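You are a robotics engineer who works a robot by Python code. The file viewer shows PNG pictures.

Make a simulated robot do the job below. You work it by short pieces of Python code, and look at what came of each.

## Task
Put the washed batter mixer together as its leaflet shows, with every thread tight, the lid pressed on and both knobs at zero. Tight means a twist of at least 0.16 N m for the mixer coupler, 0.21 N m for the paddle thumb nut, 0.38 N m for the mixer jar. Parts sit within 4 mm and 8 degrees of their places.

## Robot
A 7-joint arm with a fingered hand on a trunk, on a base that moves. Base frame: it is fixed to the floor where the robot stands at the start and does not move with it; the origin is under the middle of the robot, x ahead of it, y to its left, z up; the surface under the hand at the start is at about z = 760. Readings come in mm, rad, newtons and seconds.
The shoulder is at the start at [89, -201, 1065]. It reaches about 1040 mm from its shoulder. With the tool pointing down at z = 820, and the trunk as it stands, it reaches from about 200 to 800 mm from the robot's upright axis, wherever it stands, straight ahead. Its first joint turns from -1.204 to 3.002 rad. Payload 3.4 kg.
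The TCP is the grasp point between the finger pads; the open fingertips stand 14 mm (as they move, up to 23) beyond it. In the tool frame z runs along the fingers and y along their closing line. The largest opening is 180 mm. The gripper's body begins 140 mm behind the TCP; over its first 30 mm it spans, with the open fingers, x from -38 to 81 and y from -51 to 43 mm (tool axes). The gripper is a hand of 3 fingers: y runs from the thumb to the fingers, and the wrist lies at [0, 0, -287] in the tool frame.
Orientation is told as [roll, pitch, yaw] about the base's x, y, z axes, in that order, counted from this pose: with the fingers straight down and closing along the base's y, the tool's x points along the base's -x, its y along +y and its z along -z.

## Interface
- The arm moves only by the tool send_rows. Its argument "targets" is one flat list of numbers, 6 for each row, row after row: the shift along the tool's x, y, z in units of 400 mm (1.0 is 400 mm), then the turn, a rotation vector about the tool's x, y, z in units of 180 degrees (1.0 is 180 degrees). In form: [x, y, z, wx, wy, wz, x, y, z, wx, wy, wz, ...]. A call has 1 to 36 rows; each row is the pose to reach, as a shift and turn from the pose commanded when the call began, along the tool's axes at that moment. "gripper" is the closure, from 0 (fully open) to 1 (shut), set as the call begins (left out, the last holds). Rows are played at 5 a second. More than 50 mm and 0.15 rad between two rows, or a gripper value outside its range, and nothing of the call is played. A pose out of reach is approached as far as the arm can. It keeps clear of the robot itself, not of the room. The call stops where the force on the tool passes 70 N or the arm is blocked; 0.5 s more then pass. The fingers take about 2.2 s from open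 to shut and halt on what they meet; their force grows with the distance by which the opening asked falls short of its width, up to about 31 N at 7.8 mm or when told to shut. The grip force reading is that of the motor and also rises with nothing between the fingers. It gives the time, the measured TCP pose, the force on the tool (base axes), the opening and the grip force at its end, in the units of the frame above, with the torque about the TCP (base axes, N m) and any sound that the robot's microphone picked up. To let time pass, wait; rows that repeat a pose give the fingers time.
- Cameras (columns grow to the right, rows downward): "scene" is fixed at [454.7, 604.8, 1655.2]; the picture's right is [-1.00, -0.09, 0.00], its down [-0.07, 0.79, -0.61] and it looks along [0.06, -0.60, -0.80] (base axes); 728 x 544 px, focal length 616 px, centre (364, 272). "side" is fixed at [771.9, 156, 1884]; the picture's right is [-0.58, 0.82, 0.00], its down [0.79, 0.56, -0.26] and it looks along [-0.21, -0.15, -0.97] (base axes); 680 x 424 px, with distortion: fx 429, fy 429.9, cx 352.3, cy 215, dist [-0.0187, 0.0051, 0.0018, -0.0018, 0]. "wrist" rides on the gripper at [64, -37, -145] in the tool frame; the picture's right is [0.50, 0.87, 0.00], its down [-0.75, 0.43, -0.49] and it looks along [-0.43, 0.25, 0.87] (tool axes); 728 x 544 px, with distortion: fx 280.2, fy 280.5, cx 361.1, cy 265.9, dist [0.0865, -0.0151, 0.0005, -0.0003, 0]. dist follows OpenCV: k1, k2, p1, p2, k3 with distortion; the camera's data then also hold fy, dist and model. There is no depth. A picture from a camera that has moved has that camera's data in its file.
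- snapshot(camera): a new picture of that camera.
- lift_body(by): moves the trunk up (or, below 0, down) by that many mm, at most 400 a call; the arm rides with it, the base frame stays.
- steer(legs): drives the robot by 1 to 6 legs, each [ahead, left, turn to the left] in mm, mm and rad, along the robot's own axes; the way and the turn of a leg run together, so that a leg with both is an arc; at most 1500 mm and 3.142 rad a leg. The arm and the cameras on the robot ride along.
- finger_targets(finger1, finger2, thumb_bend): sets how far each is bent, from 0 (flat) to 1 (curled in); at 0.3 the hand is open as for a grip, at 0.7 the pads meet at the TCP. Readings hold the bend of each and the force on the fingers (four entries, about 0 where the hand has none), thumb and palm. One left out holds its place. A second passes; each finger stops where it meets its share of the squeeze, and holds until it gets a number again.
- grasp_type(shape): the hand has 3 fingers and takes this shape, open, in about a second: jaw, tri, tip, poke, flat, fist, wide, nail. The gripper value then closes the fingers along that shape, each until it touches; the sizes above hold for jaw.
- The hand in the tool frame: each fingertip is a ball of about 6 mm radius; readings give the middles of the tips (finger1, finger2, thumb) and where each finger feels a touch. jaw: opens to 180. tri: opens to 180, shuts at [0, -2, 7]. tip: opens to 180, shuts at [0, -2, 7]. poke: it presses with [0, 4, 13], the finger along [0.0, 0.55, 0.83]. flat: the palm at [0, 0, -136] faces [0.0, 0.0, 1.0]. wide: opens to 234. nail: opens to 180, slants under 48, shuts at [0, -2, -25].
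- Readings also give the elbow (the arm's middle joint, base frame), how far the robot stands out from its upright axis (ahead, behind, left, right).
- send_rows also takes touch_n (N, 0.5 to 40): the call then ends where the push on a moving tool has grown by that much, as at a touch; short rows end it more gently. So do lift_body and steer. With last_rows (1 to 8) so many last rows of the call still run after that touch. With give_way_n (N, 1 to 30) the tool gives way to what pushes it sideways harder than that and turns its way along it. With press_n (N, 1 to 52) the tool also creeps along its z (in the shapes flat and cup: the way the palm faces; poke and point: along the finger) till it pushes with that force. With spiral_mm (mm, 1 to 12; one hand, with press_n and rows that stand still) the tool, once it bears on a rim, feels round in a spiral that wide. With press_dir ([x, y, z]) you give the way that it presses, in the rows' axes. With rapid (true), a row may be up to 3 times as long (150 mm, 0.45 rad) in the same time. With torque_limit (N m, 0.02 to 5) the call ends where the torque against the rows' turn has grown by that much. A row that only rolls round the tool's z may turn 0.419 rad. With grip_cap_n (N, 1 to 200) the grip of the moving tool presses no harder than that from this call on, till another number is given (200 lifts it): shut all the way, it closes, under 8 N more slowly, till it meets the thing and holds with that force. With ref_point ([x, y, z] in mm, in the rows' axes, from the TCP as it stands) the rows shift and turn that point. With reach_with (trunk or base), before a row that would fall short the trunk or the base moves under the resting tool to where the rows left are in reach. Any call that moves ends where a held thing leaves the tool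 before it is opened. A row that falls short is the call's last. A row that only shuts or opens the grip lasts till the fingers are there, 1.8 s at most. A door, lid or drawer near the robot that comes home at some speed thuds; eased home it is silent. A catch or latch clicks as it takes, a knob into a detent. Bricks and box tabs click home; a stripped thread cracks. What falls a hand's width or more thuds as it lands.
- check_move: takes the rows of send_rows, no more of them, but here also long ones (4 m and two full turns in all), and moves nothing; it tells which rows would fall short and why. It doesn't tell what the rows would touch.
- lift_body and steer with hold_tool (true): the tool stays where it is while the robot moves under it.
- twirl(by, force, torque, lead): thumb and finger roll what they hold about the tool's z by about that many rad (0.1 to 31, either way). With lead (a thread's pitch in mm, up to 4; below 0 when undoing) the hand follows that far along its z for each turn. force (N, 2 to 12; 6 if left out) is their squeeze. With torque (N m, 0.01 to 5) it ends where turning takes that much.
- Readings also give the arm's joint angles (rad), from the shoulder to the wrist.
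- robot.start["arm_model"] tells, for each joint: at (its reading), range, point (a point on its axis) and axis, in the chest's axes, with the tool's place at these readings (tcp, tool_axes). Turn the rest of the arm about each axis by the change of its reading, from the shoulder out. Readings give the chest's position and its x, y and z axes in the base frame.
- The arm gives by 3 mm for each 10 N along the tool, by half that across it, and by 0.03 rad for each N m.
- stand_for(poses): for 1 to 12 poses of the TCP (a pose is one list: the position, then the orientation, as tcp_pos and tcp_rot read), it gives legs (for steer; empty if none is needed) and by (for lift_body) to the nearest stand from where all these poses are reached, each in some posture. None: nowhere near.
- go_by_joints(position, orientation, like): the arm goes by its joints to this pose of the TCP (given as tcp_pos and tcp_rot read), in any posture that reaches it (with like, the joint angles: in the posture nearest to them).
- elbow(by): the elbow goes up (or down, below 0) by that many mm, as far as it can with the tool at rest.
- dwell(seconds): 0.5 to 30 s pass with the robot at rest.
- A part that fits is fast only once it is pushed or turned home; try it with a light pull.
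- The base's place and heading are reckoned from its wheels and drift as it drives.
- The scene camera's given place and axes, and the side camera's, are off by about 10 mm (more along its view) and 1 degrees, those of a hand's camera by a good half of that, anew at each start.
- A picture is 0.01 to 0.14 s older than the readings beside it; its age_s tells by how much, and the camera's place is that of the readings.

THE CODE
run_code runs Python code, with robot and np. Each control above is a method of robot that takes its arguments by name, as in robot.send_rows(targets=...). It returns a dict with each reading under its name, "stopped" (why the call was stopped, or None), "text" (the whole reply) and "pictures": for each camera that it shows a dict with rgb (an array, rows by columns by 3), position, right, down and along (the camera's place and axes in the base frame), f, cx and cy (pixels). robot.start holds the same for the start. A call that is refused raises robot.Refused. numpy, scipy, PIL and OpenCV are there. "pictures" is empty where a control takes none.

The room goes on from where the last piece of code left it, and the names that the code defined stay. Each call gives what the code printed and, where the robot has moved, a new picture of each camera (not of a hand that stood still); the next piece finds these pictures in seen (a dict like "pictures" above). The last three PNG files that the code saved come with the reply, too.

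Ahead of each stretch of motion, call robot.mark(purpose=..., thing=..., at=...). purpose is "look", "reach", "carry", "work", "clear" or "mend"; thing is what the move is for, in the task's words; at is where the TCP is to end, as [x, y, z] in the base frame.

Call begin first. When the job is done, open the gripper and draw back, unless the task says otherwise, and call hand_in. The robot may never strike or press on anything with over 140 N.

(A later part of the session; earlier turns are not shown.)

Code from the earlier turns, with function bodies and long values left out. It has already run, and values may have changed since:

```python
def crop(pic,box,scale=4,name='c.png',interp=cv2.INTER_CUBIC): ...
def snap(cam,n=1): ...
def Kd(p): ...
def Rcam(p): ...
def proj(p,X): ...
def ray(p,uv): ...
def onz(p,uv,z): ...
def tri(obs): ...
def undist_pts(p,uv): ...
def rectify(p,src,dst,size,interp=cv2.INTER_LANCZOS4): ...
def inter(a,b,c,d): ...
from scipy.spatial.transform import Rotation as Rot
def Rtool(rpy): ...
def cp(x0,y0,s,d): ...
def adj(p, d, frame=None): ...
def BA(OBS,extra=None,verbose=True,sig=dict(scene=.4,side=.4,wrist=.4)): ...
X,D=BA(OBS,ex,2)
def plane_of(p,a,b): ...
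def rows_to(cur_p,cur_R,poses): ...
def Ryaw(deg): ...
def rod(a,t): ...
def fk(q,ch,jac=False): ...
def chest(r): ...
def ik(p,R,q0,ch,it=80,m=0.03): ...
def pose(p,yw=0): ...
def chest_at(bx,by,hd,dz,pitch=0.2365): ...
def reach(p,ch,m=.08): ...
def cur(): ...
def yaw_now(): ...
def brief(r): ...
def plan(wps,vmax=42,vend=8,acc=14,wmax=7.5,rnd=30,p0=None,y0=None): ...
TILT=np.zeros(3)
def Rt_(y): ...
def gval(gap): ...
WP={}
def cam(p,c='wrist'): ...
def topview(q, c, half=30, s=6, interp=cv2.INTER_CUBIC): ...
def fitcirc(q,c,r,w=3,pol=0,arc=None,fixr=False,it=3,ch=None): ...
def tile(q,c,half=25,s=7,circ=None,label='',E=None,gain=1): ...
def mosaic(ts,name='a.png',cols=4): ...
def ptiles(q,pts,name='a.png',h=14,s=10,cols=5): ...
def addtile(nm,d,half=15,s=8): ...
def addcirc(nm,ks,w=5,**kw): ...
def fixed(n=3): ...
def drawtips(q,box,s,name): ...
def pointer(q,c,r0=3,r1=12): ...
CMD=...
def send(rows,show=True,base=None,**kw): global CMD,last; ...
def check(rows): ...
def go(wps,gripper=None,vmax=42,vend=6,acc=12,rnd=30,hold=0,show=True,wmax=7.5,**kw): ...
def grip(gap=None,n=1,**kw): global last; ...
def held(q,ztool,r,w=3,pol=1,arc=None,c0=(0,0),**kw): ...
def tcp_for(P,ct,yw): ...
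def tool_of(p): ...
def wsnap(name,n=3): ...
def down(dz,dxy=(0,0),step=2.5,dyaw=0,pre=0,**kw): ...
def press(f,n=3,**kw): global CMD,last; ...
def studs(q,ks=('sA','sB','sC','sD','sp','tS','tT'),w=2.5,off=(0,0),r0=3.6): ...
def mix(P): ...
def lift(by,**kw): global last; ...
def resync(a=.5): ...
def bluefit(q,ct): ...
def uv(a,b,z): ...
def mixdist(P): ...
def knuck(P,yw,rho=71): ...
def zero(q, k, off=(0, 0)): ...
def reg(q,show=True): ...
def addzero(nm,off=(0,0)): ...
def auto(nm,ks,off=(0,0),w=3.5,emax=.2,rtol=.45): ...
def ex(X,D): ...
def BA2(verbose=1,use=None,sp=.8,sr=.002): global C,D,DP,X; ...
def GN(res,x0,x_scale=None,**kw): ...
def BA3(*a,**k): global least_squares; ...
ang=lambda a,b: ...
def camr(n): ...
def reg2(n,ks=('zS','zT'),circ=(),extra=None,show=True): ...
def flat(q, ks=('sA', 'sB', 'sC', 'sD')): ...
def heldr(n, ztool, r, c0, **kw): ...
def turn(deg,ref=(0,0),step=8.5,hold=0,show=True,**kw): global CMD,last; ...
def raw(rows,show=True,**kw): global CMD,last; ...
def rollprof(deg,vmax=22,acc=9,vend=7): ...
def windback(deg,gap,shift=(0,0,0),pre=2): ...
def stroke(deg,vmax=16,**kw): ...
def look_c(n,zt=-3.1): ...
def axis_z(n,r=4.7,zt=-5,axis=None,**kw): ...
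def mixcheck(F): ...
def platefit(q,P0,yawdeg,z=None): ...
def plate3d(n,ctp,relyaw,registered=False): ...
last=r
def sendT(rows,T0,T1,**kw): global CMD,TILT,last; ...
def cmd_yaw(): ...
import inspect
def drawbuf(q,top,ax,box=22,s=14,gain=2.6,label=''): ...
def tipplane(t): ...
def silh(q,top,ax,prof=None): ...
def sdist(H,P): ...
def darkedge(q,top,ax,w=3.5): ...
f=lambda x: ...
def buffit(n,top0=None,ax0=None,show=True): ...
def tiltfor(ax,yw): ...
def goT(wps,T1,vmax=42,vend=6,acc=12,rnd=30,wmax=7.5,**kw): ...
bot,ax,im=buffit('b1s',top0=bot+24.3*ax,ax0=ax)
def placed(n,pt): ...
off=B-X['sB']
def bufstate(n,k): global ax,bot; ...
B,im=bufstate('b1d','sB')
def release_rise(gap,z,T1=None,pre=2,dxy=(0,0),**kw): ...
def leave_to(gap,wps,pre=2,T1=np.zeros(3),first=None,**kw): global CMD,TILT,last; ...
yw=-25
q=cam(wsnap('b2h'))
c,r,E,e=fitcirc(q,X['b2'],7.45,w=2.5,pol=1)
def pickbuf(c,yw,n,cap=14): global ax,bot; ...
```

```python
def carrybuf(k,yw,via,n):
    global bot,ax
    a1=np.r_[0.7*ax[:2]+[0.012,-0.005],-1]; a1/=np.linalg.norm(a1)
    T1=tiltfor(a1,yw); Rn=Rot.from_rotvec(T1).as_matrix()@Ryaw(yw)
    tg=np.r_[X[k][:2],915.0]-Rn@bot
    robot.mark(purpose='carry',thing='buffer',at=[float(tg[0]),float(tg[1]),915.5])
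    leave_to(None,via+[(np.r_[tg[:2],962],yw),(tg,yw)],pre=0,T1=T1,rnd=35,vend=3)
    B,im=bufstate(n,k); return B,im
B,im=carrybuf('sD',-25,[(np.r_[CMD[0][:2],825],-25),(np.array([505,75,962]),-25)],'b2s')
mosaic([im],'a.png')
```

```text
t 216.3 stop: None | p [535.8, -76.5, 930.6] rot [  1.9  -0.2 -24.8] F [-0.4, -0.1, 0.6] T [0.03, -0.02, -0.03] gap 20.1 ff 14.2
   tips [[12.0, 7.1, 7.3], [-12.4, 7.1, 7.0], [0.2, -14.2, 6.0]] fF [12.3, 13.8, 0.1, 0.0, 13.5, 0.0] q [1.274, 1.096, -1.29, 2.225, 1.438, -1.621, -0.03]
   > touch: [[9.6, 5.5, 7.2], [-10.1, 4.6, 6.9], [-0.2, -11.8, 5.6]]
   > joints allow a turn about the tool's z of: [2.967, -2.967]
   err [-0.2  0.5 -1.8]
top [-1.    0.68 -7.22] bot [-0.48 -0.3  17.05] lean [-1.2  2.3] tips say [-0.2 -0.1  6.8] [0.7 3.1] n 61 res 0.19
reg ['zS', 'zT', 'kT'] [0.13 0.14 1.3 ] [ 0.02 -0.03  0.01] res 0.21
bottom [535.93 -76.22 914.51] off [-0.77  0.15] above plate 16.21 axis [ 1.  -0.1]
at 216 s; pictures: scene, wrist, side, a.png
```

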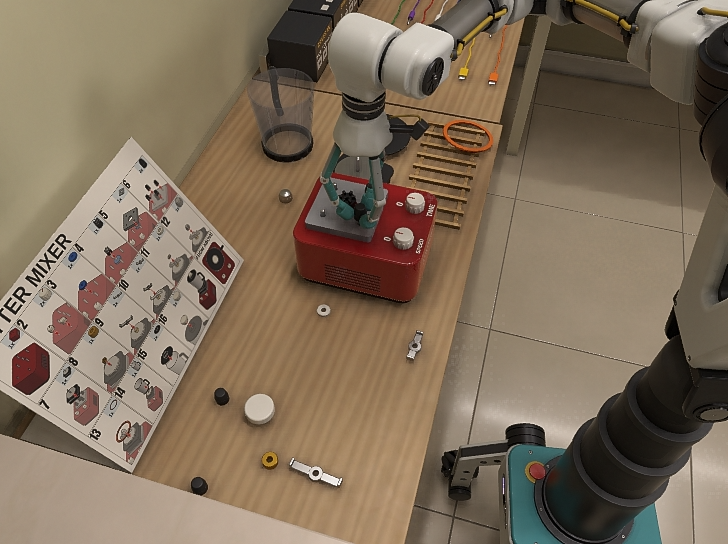

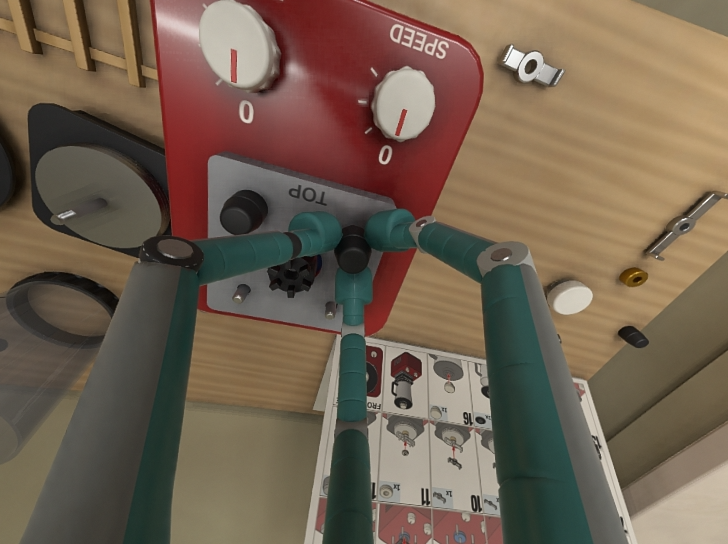

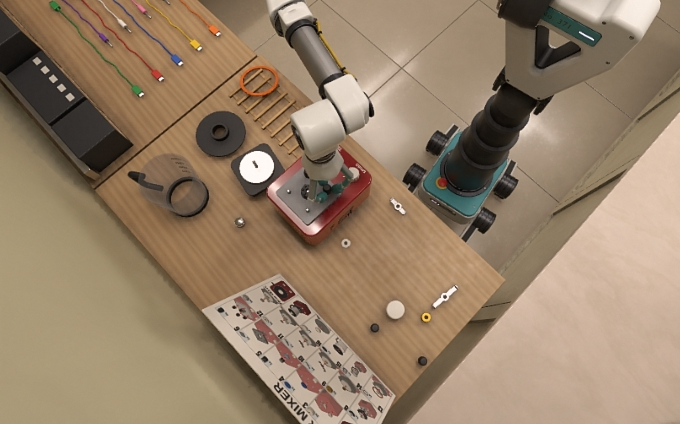

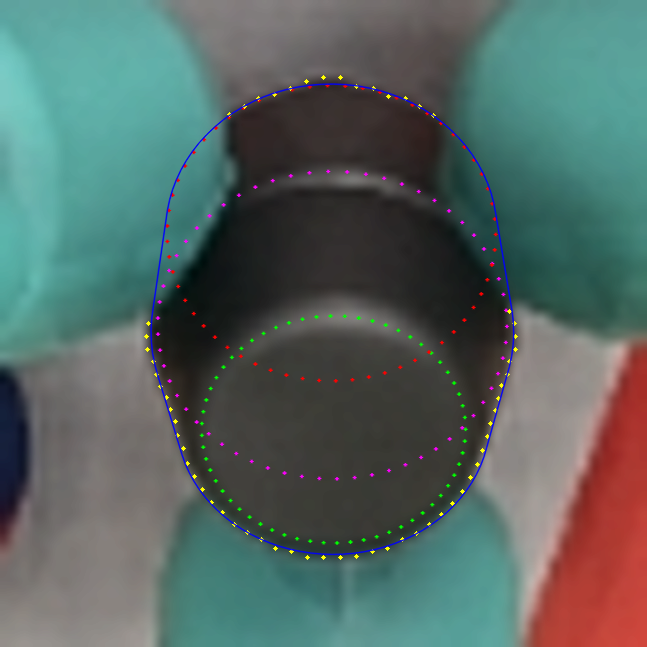

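```python
def seatbuf(B,k,n):
    off=B-X[k]
    r=down(B[2]-898.3+4,dxy=-off[:2],step=2.5,pre=1,touch_n=5)
    return bufstate(n,k)
B,im=seatbuf(B,'sD','b2d')
```

```text
t 218.8 stop: stopped in row 9: the force on the tool changed by as much as was asked; the commanded pose now lies on the row's line, as far along as the tool got | p [536.9, -77.1, 915.1] rot [  1.8  -0.2 -24.8] F [-1.9, -0.9, 2.0] T [-0.01, 0.0, -0.02] gap 19.7 ff 13.9
   tips [[11.8, 5.5, 7.3], [-11.5, 6.8, 6.2], [0.2, -15.4, 6.3]] fF [13.1, 12.8, 0.0, 0.1, 14.1, 0.0] q [1.248, 1.093, -1.304, 2.213, 1.405, -1.599, -0.04]
   > touch: [[9.0, 4.0, 8.3], [-9.9, 5.4, 7.1], [0.8, -12.4, 6.9]]
   > joints allow a turn about the tool's z of: [2.967, -2.967]
   > heard: snap
   > stopped in row 9: the force on the tool changed by as much as was asked; the commanded pose now lies on the row's line, as far along as the tool got
   err [0.1 0.  2.9]
top [-0.54  0.13 -7.17] bot [-0.19 -0.91 17.11] lean [-0.8  2.4] tips say [-0.3 -1.5  6.6] [2.8 1.2] n 61 res 0.19
reg ['zS', 'zT', 'kT'] [-0.19  0.55 -0.7 ] [0.04 0.01 0.01] res 0.17
bottom [536.4  -76.75 899.38] off [-0.29 -0.38] above plate 1.08 axis [0.8 0.3]
at 219 s; pictures: scene, wrist, side
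```

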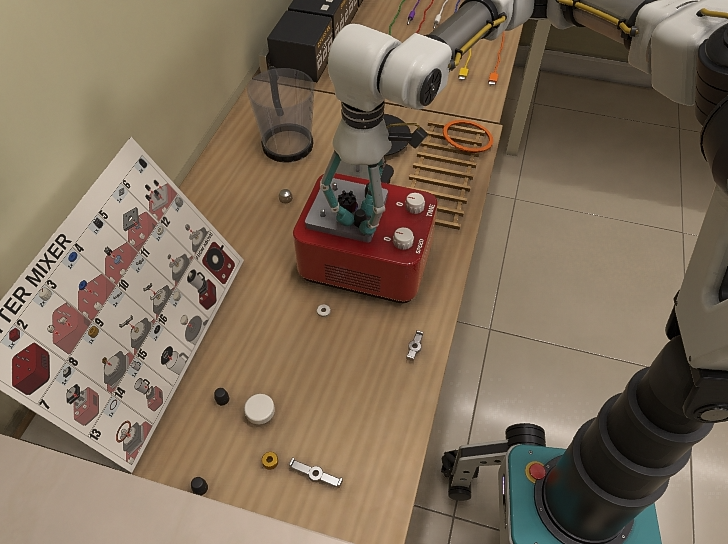

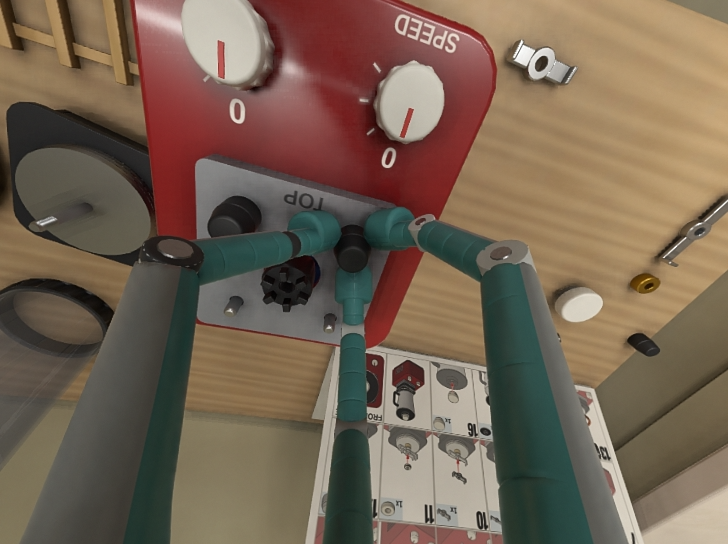

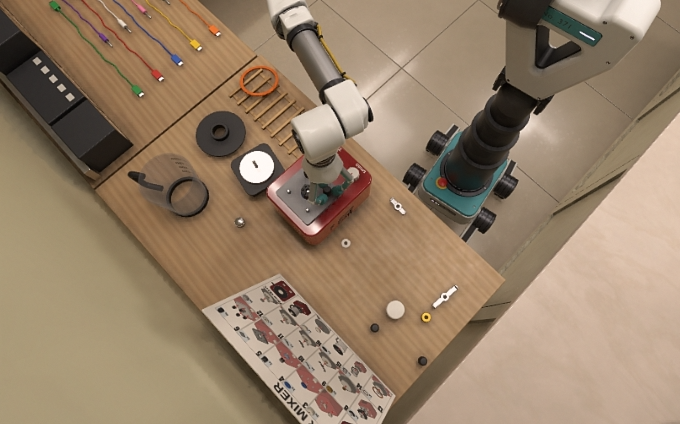

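```python
F=fixed(2)
print('leaflet bottom',onz(F['scene'],(243.5,260),760),onz(F['scene'],(131.5,472),760))
print('top right corner',tri([(F['scene'],(131.3,137)),(F['side'],(202,310))]))
print('bottom right corner',tri([(F['scene'],(243.5,260)),(F['side'],(280,274))]))
print('table corner',onz(F['side'],(504,278),760), onz(F['side'],(396,401),760))
for k in ('b3','b4'):
    for c_ in ('scene','side'):
        cc,r,E,e=fitcirc(F[c_],X[k],7.5,w=3,pol=1); print(k,c_,np.round(cc,1),round(r,1))
print(robot.stand_for(poses=[[723.7,342.2,777,0,0,-0.17],[601.5,-87.8,960,0,0,-0.17],[727,200.8,777,0,0,0.78]]))
```

```text
leaflet bottom [758.49916485 -82.33102182 760.        ] [832.89485665 331.93921615 760.        ]
top right corner (array([ 904.87820754, -106.2220129 , 1023.16347716]), [array([-0.2,  0.1]), array([ 0. , -0.1])])
bottom right corner (array([757.42121938, -77.76820775, 765.31064154]), [array([-0.4,  0.2]), array([ 0. , -0.3])])
table corner [426.98716691 410.48426212 760.        ] [840.38866557 343.57279567 760.        ]
b3 scene [727.2 201.9 784. ] 7.0
b3 side [727.9 200.7 784. ] 7.0
b4 scene [724.6 344.  784.2] 7.3
b4 side [724.7 342.5 784.2] 6.8
{'stopped': None, 'text': 'legs: [[150.0, 75.0, 0.0]]\nby: 0.0', 'legs': [[150.0, 75.0, 0.0]], 'by': 0.0, 'pictures': {}}
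at 219 s; pictures: scene, wrist, side
```

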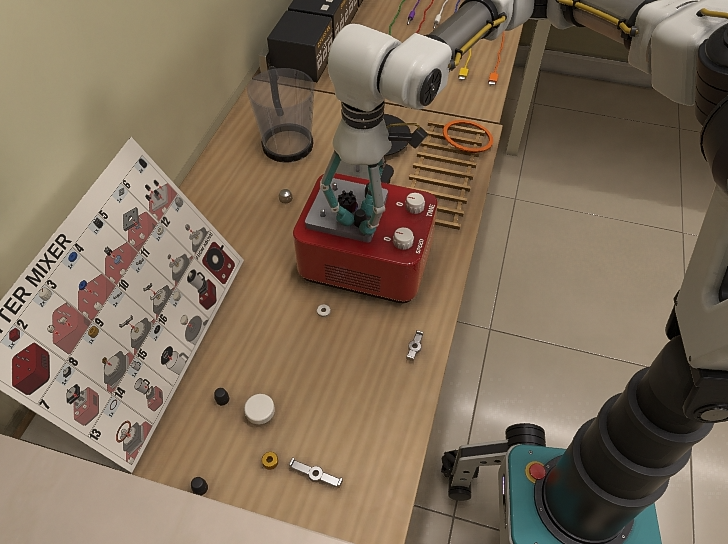

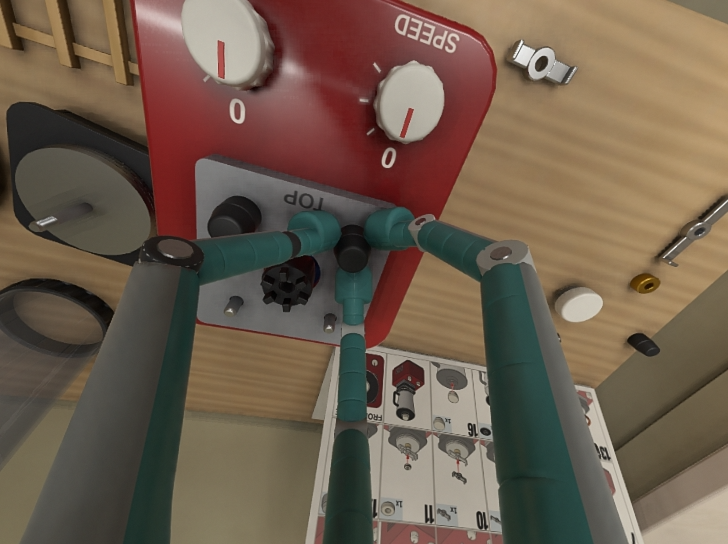

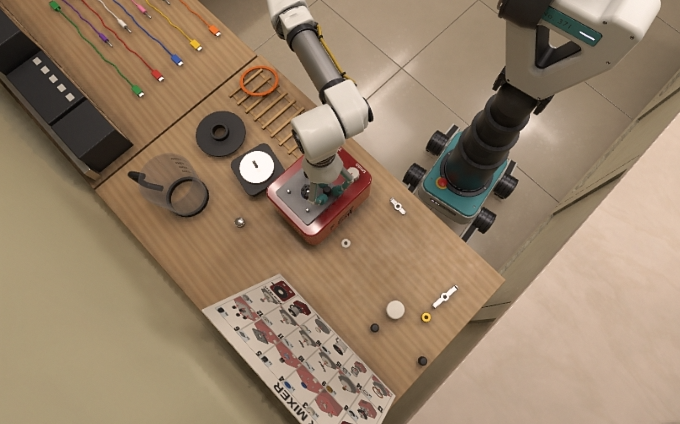

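```python
robot.mark(purpose='clear',thing='buffer',at=[536.9,-77.1,952])
release_rise(37,952)
robot.mark(purpose='reach',thing='buffer',at=[727.1,200.8,777.5])
yw=42
leave_to(None,[(np.array([620,50,950]),5),(np.r_[X['b3'][:2],875],yw),(np.r_[X['b3'][:2],806],yw)],pre=0,rnd=50,vend=4)
q=cam(wsnap('b3h'))
c,r,E,e=fitcirc(q,X['b3'],7.45,w=2.5,pol=1); print(c,r,e,len(E))
mosaic([tile(q,X['b3'],25,10,[(c,r)],'b3',E,gain=2.5)],'a.png')
```

```text
t 220.2 stop: None | p [537.4, -78.7, 951.0] rot [  1.7   0.2 -24.9] F [0.4, 0.0, 0.1] T [0.0, 0.01, -0.04] gap 39.1 ff 0.0
   tips [[21.5, 13.2, 7.3], [-20.9, 12.1, 6.5], [-0.5, -24.9, 7.2]] fF [0.1, 0.0, 0.0, 0.0, 0.0, 0.1] q [1.3, 1.094, -1.257, 2.22, 1.487, -1.66, -0.035]
   > joints allow a turn about the tool's z of: [2.967, -2.967]
   err [ 0.5 -1.6 -1. ]
t 223.7 stop: None | p [726.3, 199.9, 806.6] rot [ 0.3  0.1 42.1] F [0.0, -0.2, -0.5] T [-0.01, 0.0, -0.01] gap 39.2 ff 0.0
   tips [[21.5, 13.2, 7.3], [-20.9, 12.1, 6.5], [-0.5, -24.9, 7.2]] fF [0.0, 0.1, 0.0, 0.1, 0.0, 0.0] q [1.299, 0.143, -1.503, 1.147, 1.288, -1.468, -1.295]
   > joints allow a turn about the tool's z of: [4.887, -1.571]
   err [-0.8 -0.9  0.6]
[726.94134037 200.26191294 784.0395172 ] 7.494460268424174 0.09621900323070065 72
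at 224 s; pictures: scene, wrist, side, a.png
```

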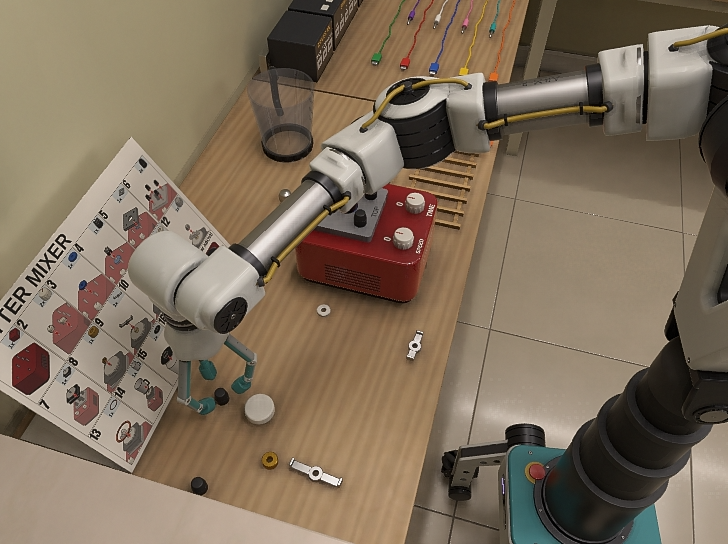

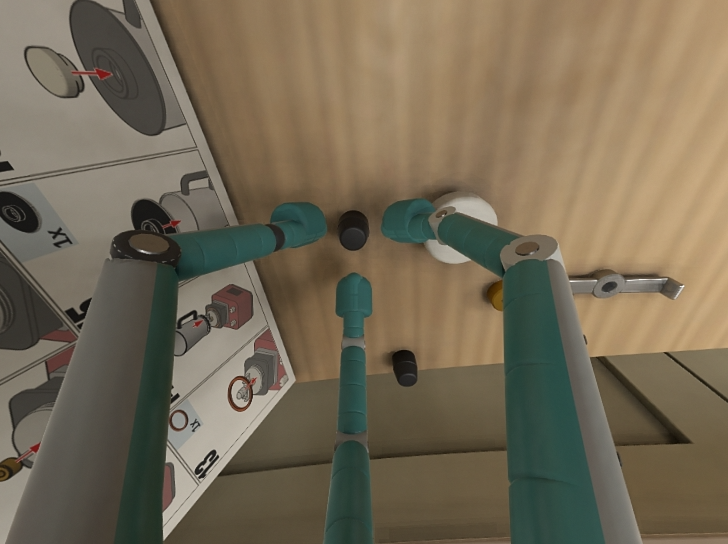

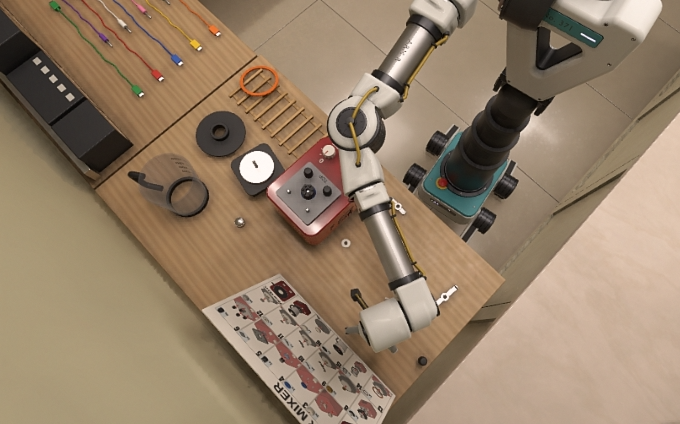

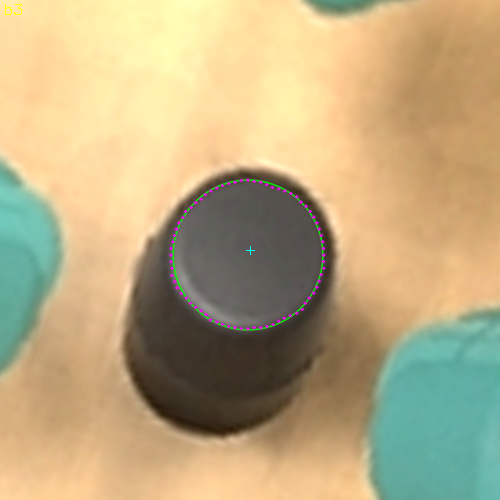

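```python
im=pickbuf(c,yw,'b3g')
assert abs(last['gripper opening']-19.5)<3 if 'gripper opening' in last else True
B,im2=carrybuf('sA',35,[(np.r_[CMD[0][:2],825],yw),(np.array([660,20,962]),38)],'b3s')
mosaic([im,im2],'a.png')
print(list(last.keys()))
```

```text
t 224.8 stop: None | p [729.8, 199.0, 779.0] rot [ 0.3  0.1 42.1] F [0.3, 0.5, 0.4] T [0.03, 0.01, -0.03] gap 34.1 ff 0.0
   tips [[18.6, 11.0, 7.2], [-19.5, 11.2, 7.0], [-0.1, -23.1, 7.3]] fF [0.1, 0.0, 0.0, 0.1, 0.0, 0.0] q [1.267, 0.115, -1.513, 1.073, 1.269, -1.428, -1.33]
   > joints allow a turn about the tool's z of: [4.887, -1.571]
   err [ 2.  -1.   1.4]
t 226.6 stop: None | p [729.5, 199.4, 779.2] rot [ 0.3  0.1 42.1] F [0.2, -0.3, 0.0] T [-0.01, 0.02, 0.02] gap 20.0 ff 13.9
   tips [[12.5, 8.0, 6.2], [-13.3, 6.8, 6.8], [0.0, -12.6, 6.1]] fF [12.7, 12.9, 0.0, 0.1, 12.5, 0.0] q [1.267, 0.115, -1.513, 1.077, 1.269, -1.428, -1.328]
   > mean force: [0.09, -0.06, 0.11]
   > touch: [[9.9, 6.1, 5.9], [-9.9, 6.4, 8.1], [0.4, -9.0, 6.1]]
   > joints allow a turn about the tool's z of: [4.887, -1.571]
top [-3.6   5.09 -0.53] bot [-0.59  2.74 23.47] lean [-7.2  5.6] tips say [-0.1  1.6  6.4] [-1.4  1.1] n 60 res 0.2
t 230.2 stop: None | p [591.9, -157.3, 938.8] rot [ 3.7 -4.3 34.8] F [-0.9, 0.2, 0.9] T [0.06, 0.04, -0.03] gap 20.2 ff 13.8
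   tips [[12.5, 8.0, 6.2], [-11.7, 8.4, 7.2], [0.0, -12.6, 6.1]] fF [13.6, 14.0, 0.1, 0.0, 11.6, 0.0] q [1.309, 1.155, -1.274, 1.972, 1.515, -1.559, -1.382]
   > touch: [[10.0, 7.4, 6.2], [-9.0, 5.7, 7.7], [0.5, -9.3, 5.9]]
   > joints allow a turn about the tool's z of: [4.363, -1.571]
   err [1.1 0.3 0.7]
top [-0.25  3.28 -5.72] bot [ 0.5   1.8  18.53] lean [-1.8  3.5] tips say [0.3 1.3 6.5] [-2.3  1.7] n 57 res 0.19
reg ['zT', 'kS', 'kT'] [ 0.45  0.53 -0.25] [ 0.   -0.05 -0.01] res 0.26
bottom [ 591.42 -153.82  919.97] off [ 1.08 -0.98] above plate 21.67 axis [-2.1 -1.5]
['stopped', 'text', 't', 'tcp_pos', 'tcp_rot', 'force', 'wrist_torque', 'finger_gap', 'finger_force', 'shape', 'bend', 'finger forces', 'fingertips', 'touch', 'joint angles', 'elbow', "joints allow a turn about the tool's z of", 'trunk travel left (down, up)', 'robot x, y, heading', 'stands out', 'chest position', 'chest axes', 'pictures']
at 230 s; pictures: scene, wrist, side, a.png
```

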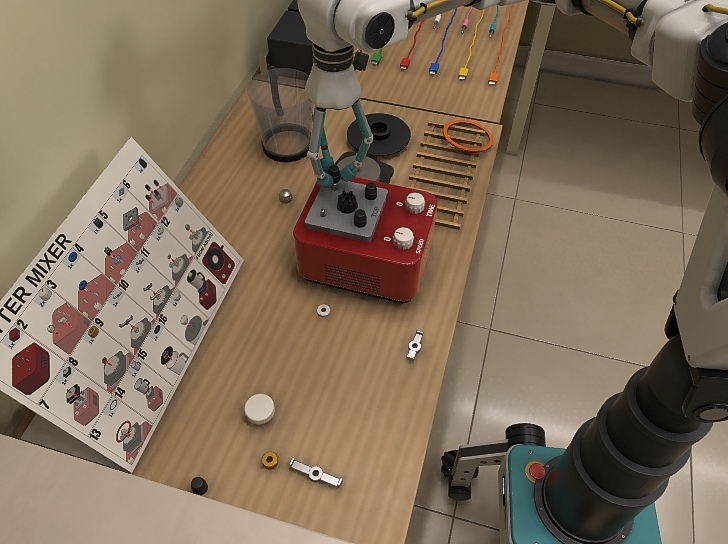

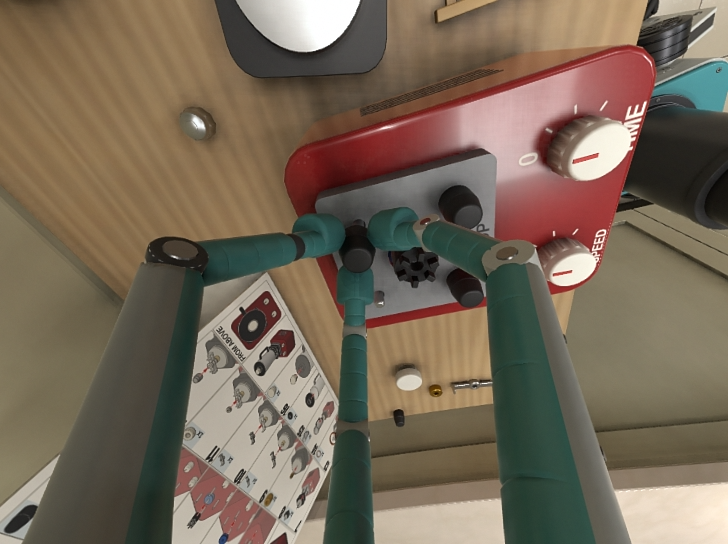

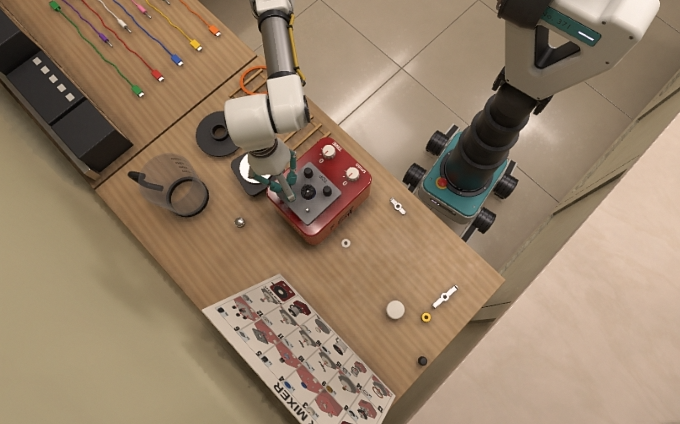

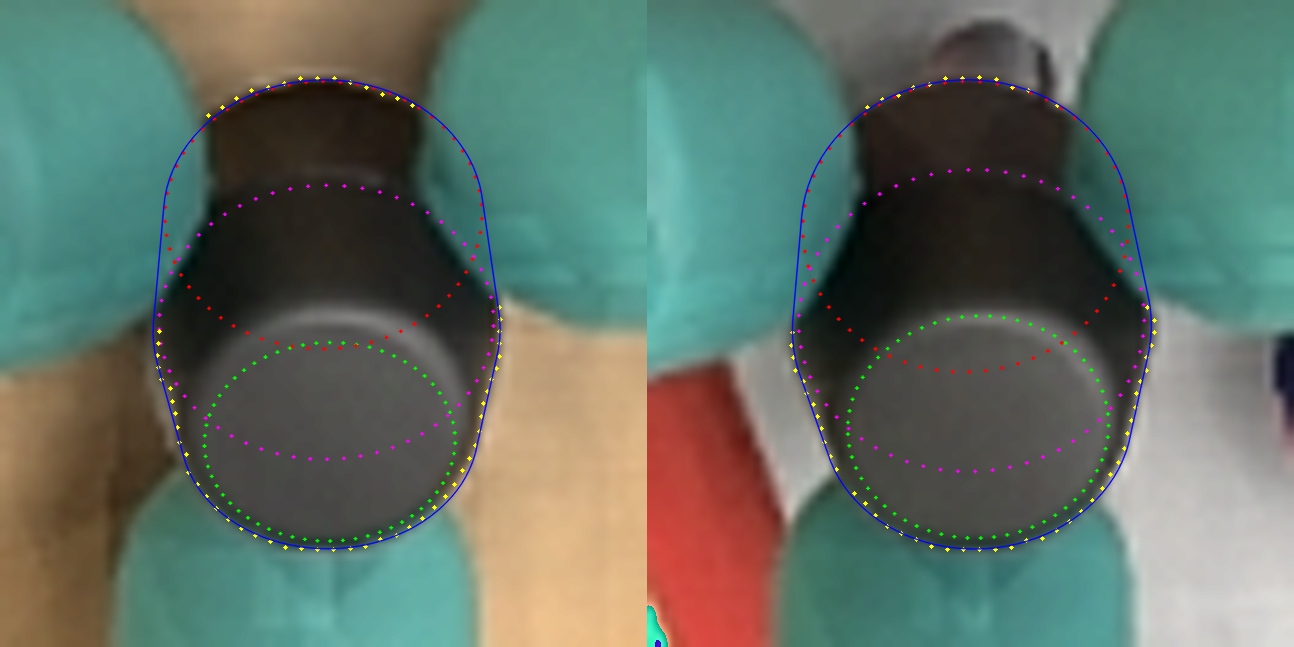

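```python
def lower_level(dz,dxy,pt,T1,pre=3,step=2.5,**kw):
    """lower a held point by dz, shifting it by dxy and changing the lean to T1 in the first rows"""
    global last,CMD,TILT
    y=cmd_yaw(); P0=CMD[0]+CMD[1]@pt; n=int(np.ceil(dz/step)); poses=[]
    for i in range(1,n+1):
        f=min(1,i/pre); R=Rot.from_rotvec(TILT+(T1-TILT)*f).as_matrix()@Ryaw(y)
        poses.append((P0+[dxy[0]*f,dxy[1]*f,-dz*i/n]-R@pt,R))
    r=robot.send_rows(targets=rows_to(CMD[0],CMD[1],poses),**kw); last=r; TILT=np.array(T1,float)
    CMD=list(cur()) if r['stopped'] else [np.array(poses[-1][0]),poses[-1][1]]
    brief(r); return r
a1=np.r_[np.radians([-1.3,2.6]),-1]; a1/=np.linalg.norm(a1)
off=B-X['sA']
lower_level(B[2]-898.3+4,-off[:2],bot,tiltfor(a1,35),touch_n=5)
B,im=bufstate('b3d','sA')
```

```text
t 233.2 stop: stopped in row 11: the force on the tool changed by as much as was asked; the commanded pose now lies on the row's line, as far along as the tool got | p [591.8, -155.1, 918.0] rot [ 2.5 -1.4 34.9] F [-0.1, 0.7, 1.9] T [-0.05, -0.02, 0.04] gap 19.3 ff 13.8
   tips [[12.5, 8.0, 6.2], [-12.8, 7.6, 7.8], [0.0, -12.6, 6.1]] fF [14.1, 14.2, 0.0, 0.0, 11.1, 0.0] q [1.302, 1.119, -1.321, 1.95, 1.477, -1.567, -1.365]
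   > touch: [[9.6, 6.8, 5.9], [-9.2, 5.9, 6.1], [0.6, -8.3, 6.0]]
   > joints allow a turn about the tool's z of: [4.363, -1.571]
   > heard: snap
   > stopped in row 11: the force on the tool changed by as much as was asked; the commanded pose now lies on the row's line, as far along as the tool got
top [-3.09  4.62 -2.2 ] bot [-0.52  2.55 21.88] lean [-6.1  4.9] tips say [-0.1  1.5  6.7] [-3.7  2.5] n 58 res 0.18
reg ['zT', 'kS', 'kT'] [0.15 0.55 0.56] [ 0.02  0.01 -0.04] res 0.29
bottom [ 590.33 -151.72  894.73] off [-0.01  1.12] above plate -3.57 axis [2.5 4.6]
at 233 s; pictures: scene, wrist, side
```

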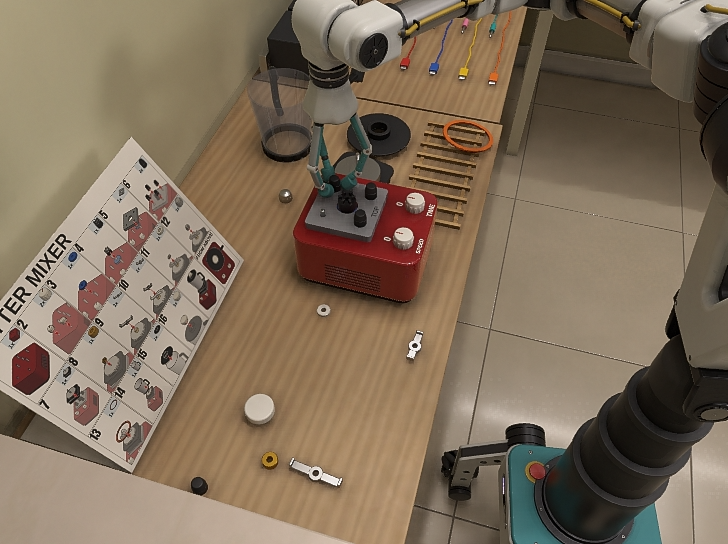

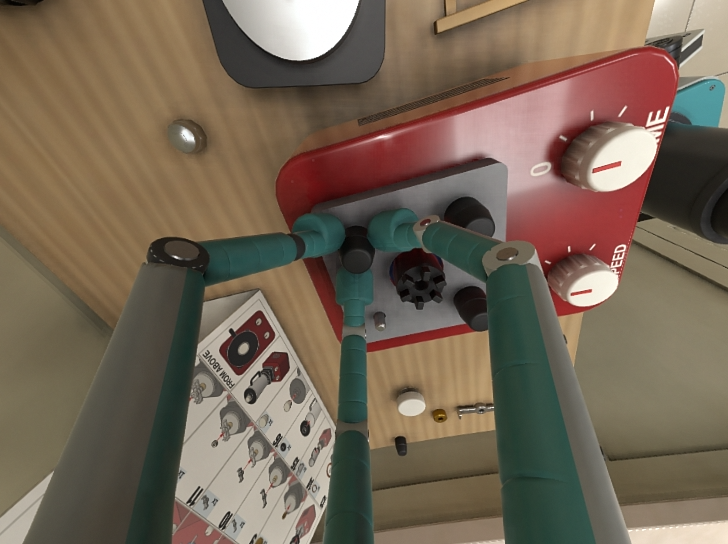

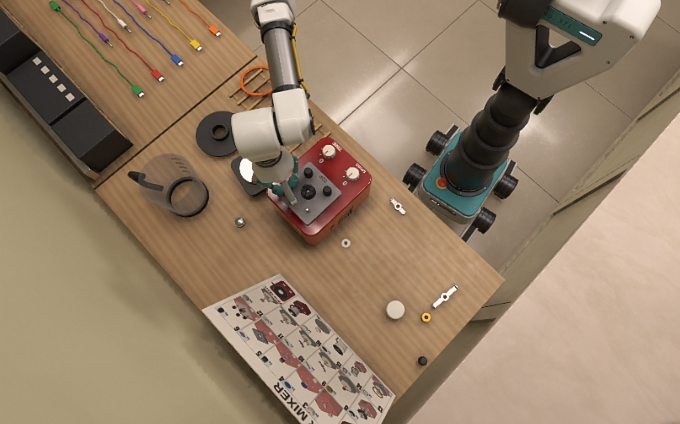

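```python
robot.mark(purpose='clear',thing='buffer',at=[591.8,-155.1,955])
release_rise(37,955)
def lean(deg,toward):  # the wrist leans toward that direction
    a=np.radians(toward); return np.radians(deg)*np.array([-np.sin(a),np.cos(a),0])
robot.mark(purpose='reach',thing='buffer',at=[724,342.5,778.5])
yw=-10; T4=lean(6,225); b4=np.array([724.1,342.5,784.2])
leave_to(None,[(np.array([630,20,955]),20),(np.array([700,265,850]),-5),(np.r_[b4[:2]-[3,3],825],yw),(np.r_[b4[:2]-[1.5,1.5],807],yw)],pre=0,T1=T4,rnd=40,vend=4)
q=cam(wsnap('b4h'))
c,r,E,e=fitcirc(q,b4,7.45,w=2.5,pol=1); print(c,r,e,len(E))
mosaic([tile(q,b4,25,10,[(c,r)],'b4',E,gain=2.5)],'a.png')
```

```text
t 234.6 stop: None | p [590.1, -157.1, 954.0] rot [ 2.8 -1.4 34.8] F [-0.3, -0.2, 0.0] T [-0.01, 0.01, 0.0] gap 37.4 ff 0.1
   tips [[20.4, 14.0, 6.6], [-21.1, 11.9, 6.7], [0.5, -25.3, 6.8]] fF [0.0, 0.1, 0.0, 0.0, 0.0, 0.1] q [1.349, 1.126, -1.281, 1.962, 1.531, -1.637, -1.358]
   > joints allow a turn about the tool's z of: [4.363, -1.571]
   err [-1.7 -2.  -1. ]
t 238.4 stop: None | p [721.6, 340.9, 806.5] rot [  4.9  -3.3 -10. ] F [0.3, 0.6, -0.1] T [-0.01, 0.0, 0.01] gap 37.4 ff 0.0
   tips [[22.0, 13.0, 7.4], [-21.1, 11.9, 6.7], [0.5, -25.3, 6.8]] fF [0.1, 0.0, 0.0, 0.1, 0.0, 0.0] q [1.264, -0.127, -1.464, 0.939, 1.183, -1.391, -0.328]
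   > joints allow a turn about the tool's z of: [3.491, -2.618]
   err [-1.  -0.1 -0.5]
[723.54673756 342.85368779 784.2       ] 7.581621262600042 0.10606900227811566 72
at 238 s; pictures: scene, wrist, side, a.png
```

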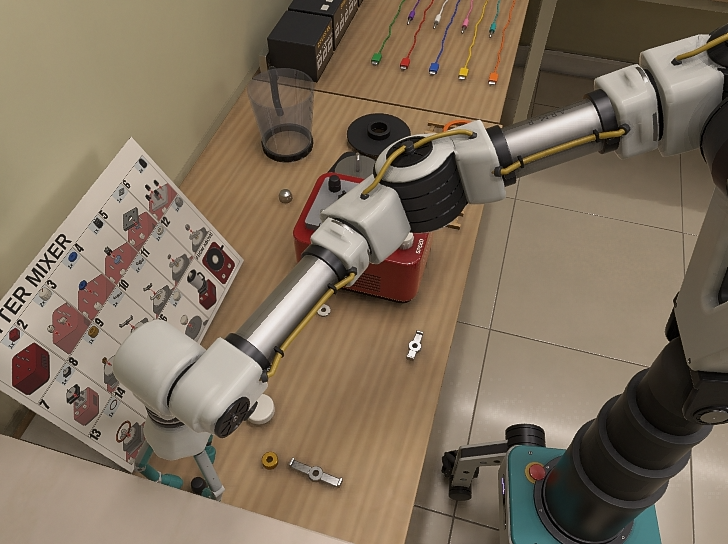

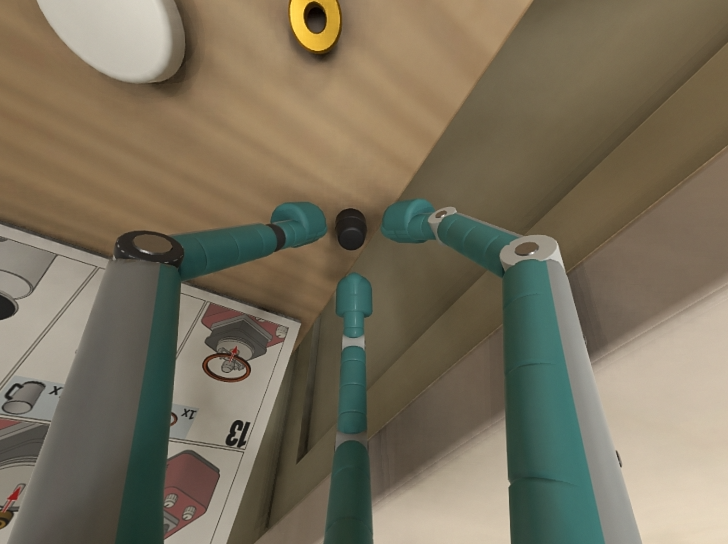

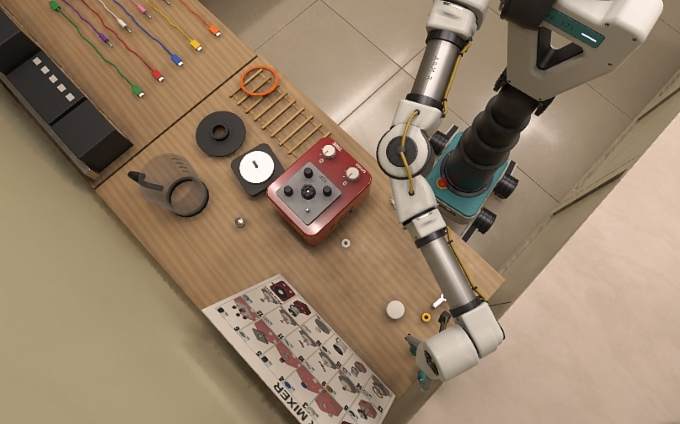

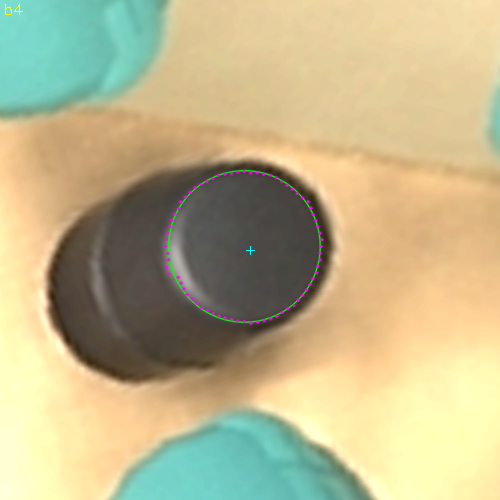

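```python
tg=np.r_[c[:2],770.8]-CMD[1]@np.array([0,0.8,7])
go([(tg+[-.5,-.5,15],yw),(tg,yw)],vmax=14,vend=3,acc=6,rnd=5,gripper=gval(33))
p,R=cur(); print('buffer in tool',R.T@(np.r_[c[:2],770.8]-p))
```

```text
t 239.5 stop: None | p [722.6, 340.2, 777.2] rot [  5.   -3.3 -10. ] F [-0.4, 0.1, -0.4] T [0.02, -0.01, 0.01] gap 33.6 ff 0.0
   tips [[18.4, 11.5, 7.1], [-19.9, 10.4, 7.1], [0.0, -22.3, 6.2]] fF [0.0, 0.1, 0.0, 0.1, 0.0, 0.0] q [1.229, -0.159, -1.48, 0.86, 1.166, -1.34, -0.365]
   > joints allow a turn about the tool's z of: [3.665, -2.618]
   err [-0.3 -1.4 -0.5]
buffer in tool [-0.10488275  2.20996234  6.63350865]
at 240 s; pictures: scene, wrist, side
```

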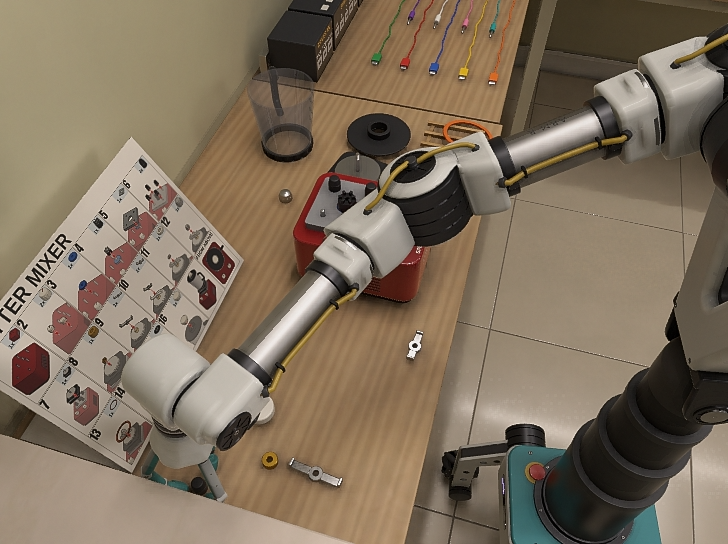

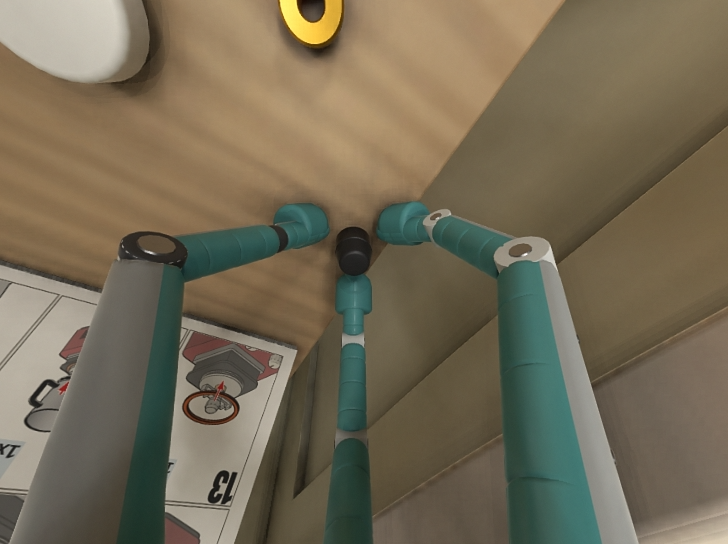

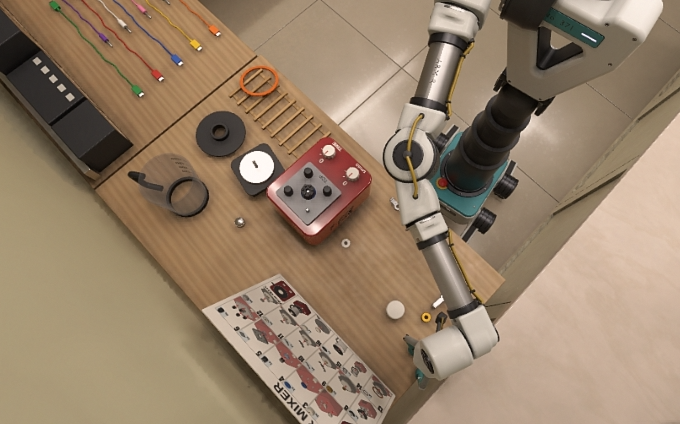

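```python
src=inspect.getsource(buffit).replace("def buffit(n,top0=None,ax0=None,show=True):","def buffit(n,top0=None,ax0=None,show=True):").replace("(x[3:5]-nn[:2]/-nn[2])/.08]","(x[3:5]-nn[:2]/-nn[2])/.08,np.repeat((x[2]-ZTOP)/1.0,6)]")
exec(src)
grip(None,n=4,grip_cap_n=14)
p,R=cur(); ZTOP=(R.T@(np.r_[c[:2],784.2]-p))[2]; print(ZTOP)
wsnap('b4g'); bot,ax,im=buffit('b4g'); mosaic([im],'a.png')
```

```text
t 240.9 stop: None | p [722.4, 340.3, 777.0] rot [  5.   -3.3 -10. ] F [0.9, -0.6, 0.1] T [-0.01, 0.01, -0.02] gap 19.1 ff 14.2
   tips [[11.9, 8.2, 7.3], [-12.8, 8.1, 6.5], [-0.6, -13.0, 5.6]] fF [13.2, 13.2, 0.1, 0.0, 13.3, 0.0] q [1.227, -0.159, -1.48, 0.86, 1.166, -1.34, -0.365]
   > mean force: [0.07, 0.22, -0.12]
   > touch: [[9.4, 5.3, 7.5], [-10.0, 5.7, 7.9], [-0.3, -9.9, 5.3]]
   > joints allow a turn about the tool's z of: [3.665, -2.618]
-6.886416085189786
top [-2.37  3.72 -6.4 ] bot [-0.43  0.45 17.6 ] lean [-4.6  7.8] tips say [-0.4  1.2  6.5] [1.8 3.5] n 61 res 0.21
at 241 s; pictures: scene, wrist, side, a.png
```

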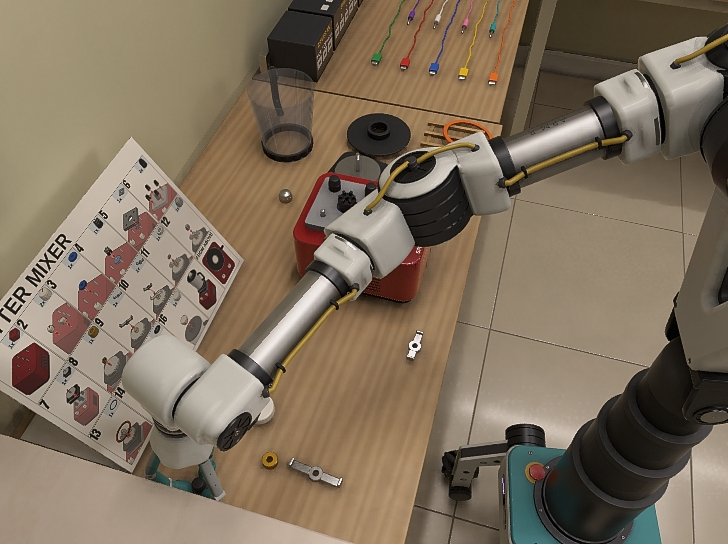

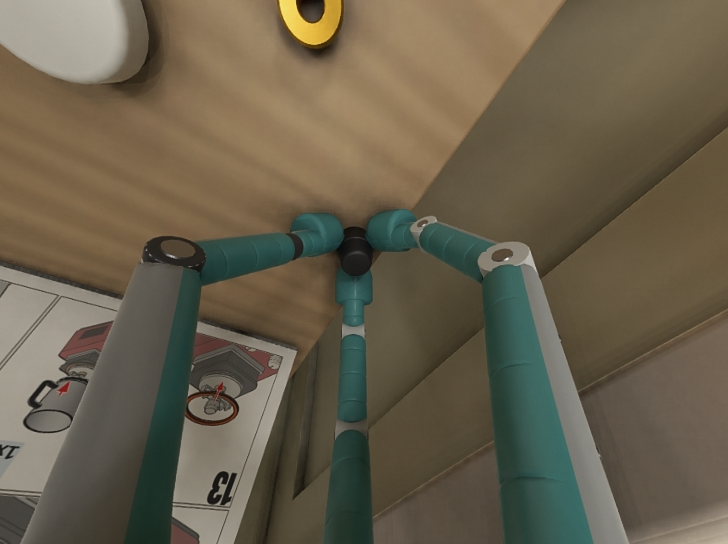

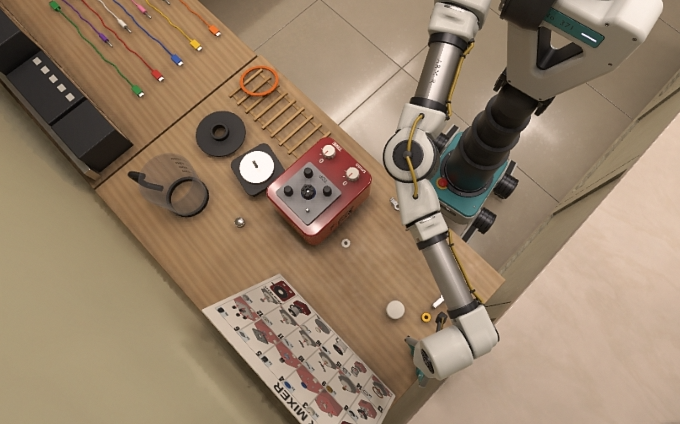

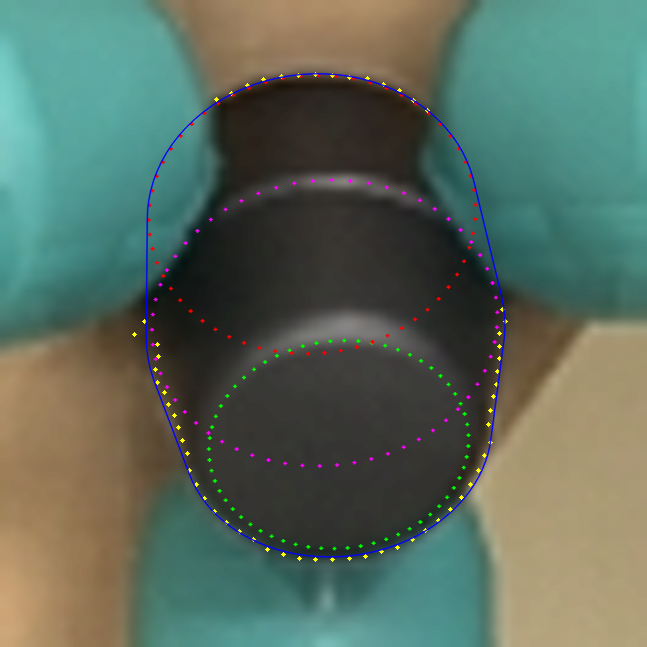

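```python
ax=np.r_[ax[:2]*1.25,-1]; ax/=np.linalg.norm(ax)
B,im2=carrybuf('sC',-5,[(np.r_[CMD[0][:2]-[3,3],825],yw),(np.array([700,265,850]),-10),(np.array([630,50,962]),-6)],'b4s')
mosaic([im2],'a.png')
```

```text
t 245.0 stop: None | p [600.1, -92.1, 931.7] rot [ 6.5 -3.  -5.4] F [0.4, 0.5, -0.7] T [0.01, 0.01, 0.05] gap 19.2 ff 14.2
   tips [[12.1, 7.7, 7.6], [-12.8, 8.1, 6.5], [0.2, -13.6, 6.3]] fF [13.9, 14.0, 0.0, 0.0, 11.7, 0.0] q [1.236, 1.059, -1.22, 2.035, 1.433, -1.552, -0.543]
   > touch: [[8.9, 6.4, 7.0], [-10.2, 7.6, 5.6], [-1.3, -10.2, 6.8]]
   > joints allow a turn about the tool's z of: [3.491, -2.443]
   err [ 0.2 -2.1 -0.7]
top [-1.56  2.98 -6.87] bot [-0.26  0.33 17.25] lean [-3.1  6.3] tips say [-0.5  0.7  6.8] [2.6 2.1] n 60 res 0.2
reg ['zS'] [-0.06  0.5   0.21] [ 0.04  0.01 -0.  ] res 0.05
bottom [599.82 -88.84 914.62] off [-1.71 -1.04] above plate 16.32 axis [-0.  -0.2]
at 245 s; pictures: scene, wrist, side, a.png
```

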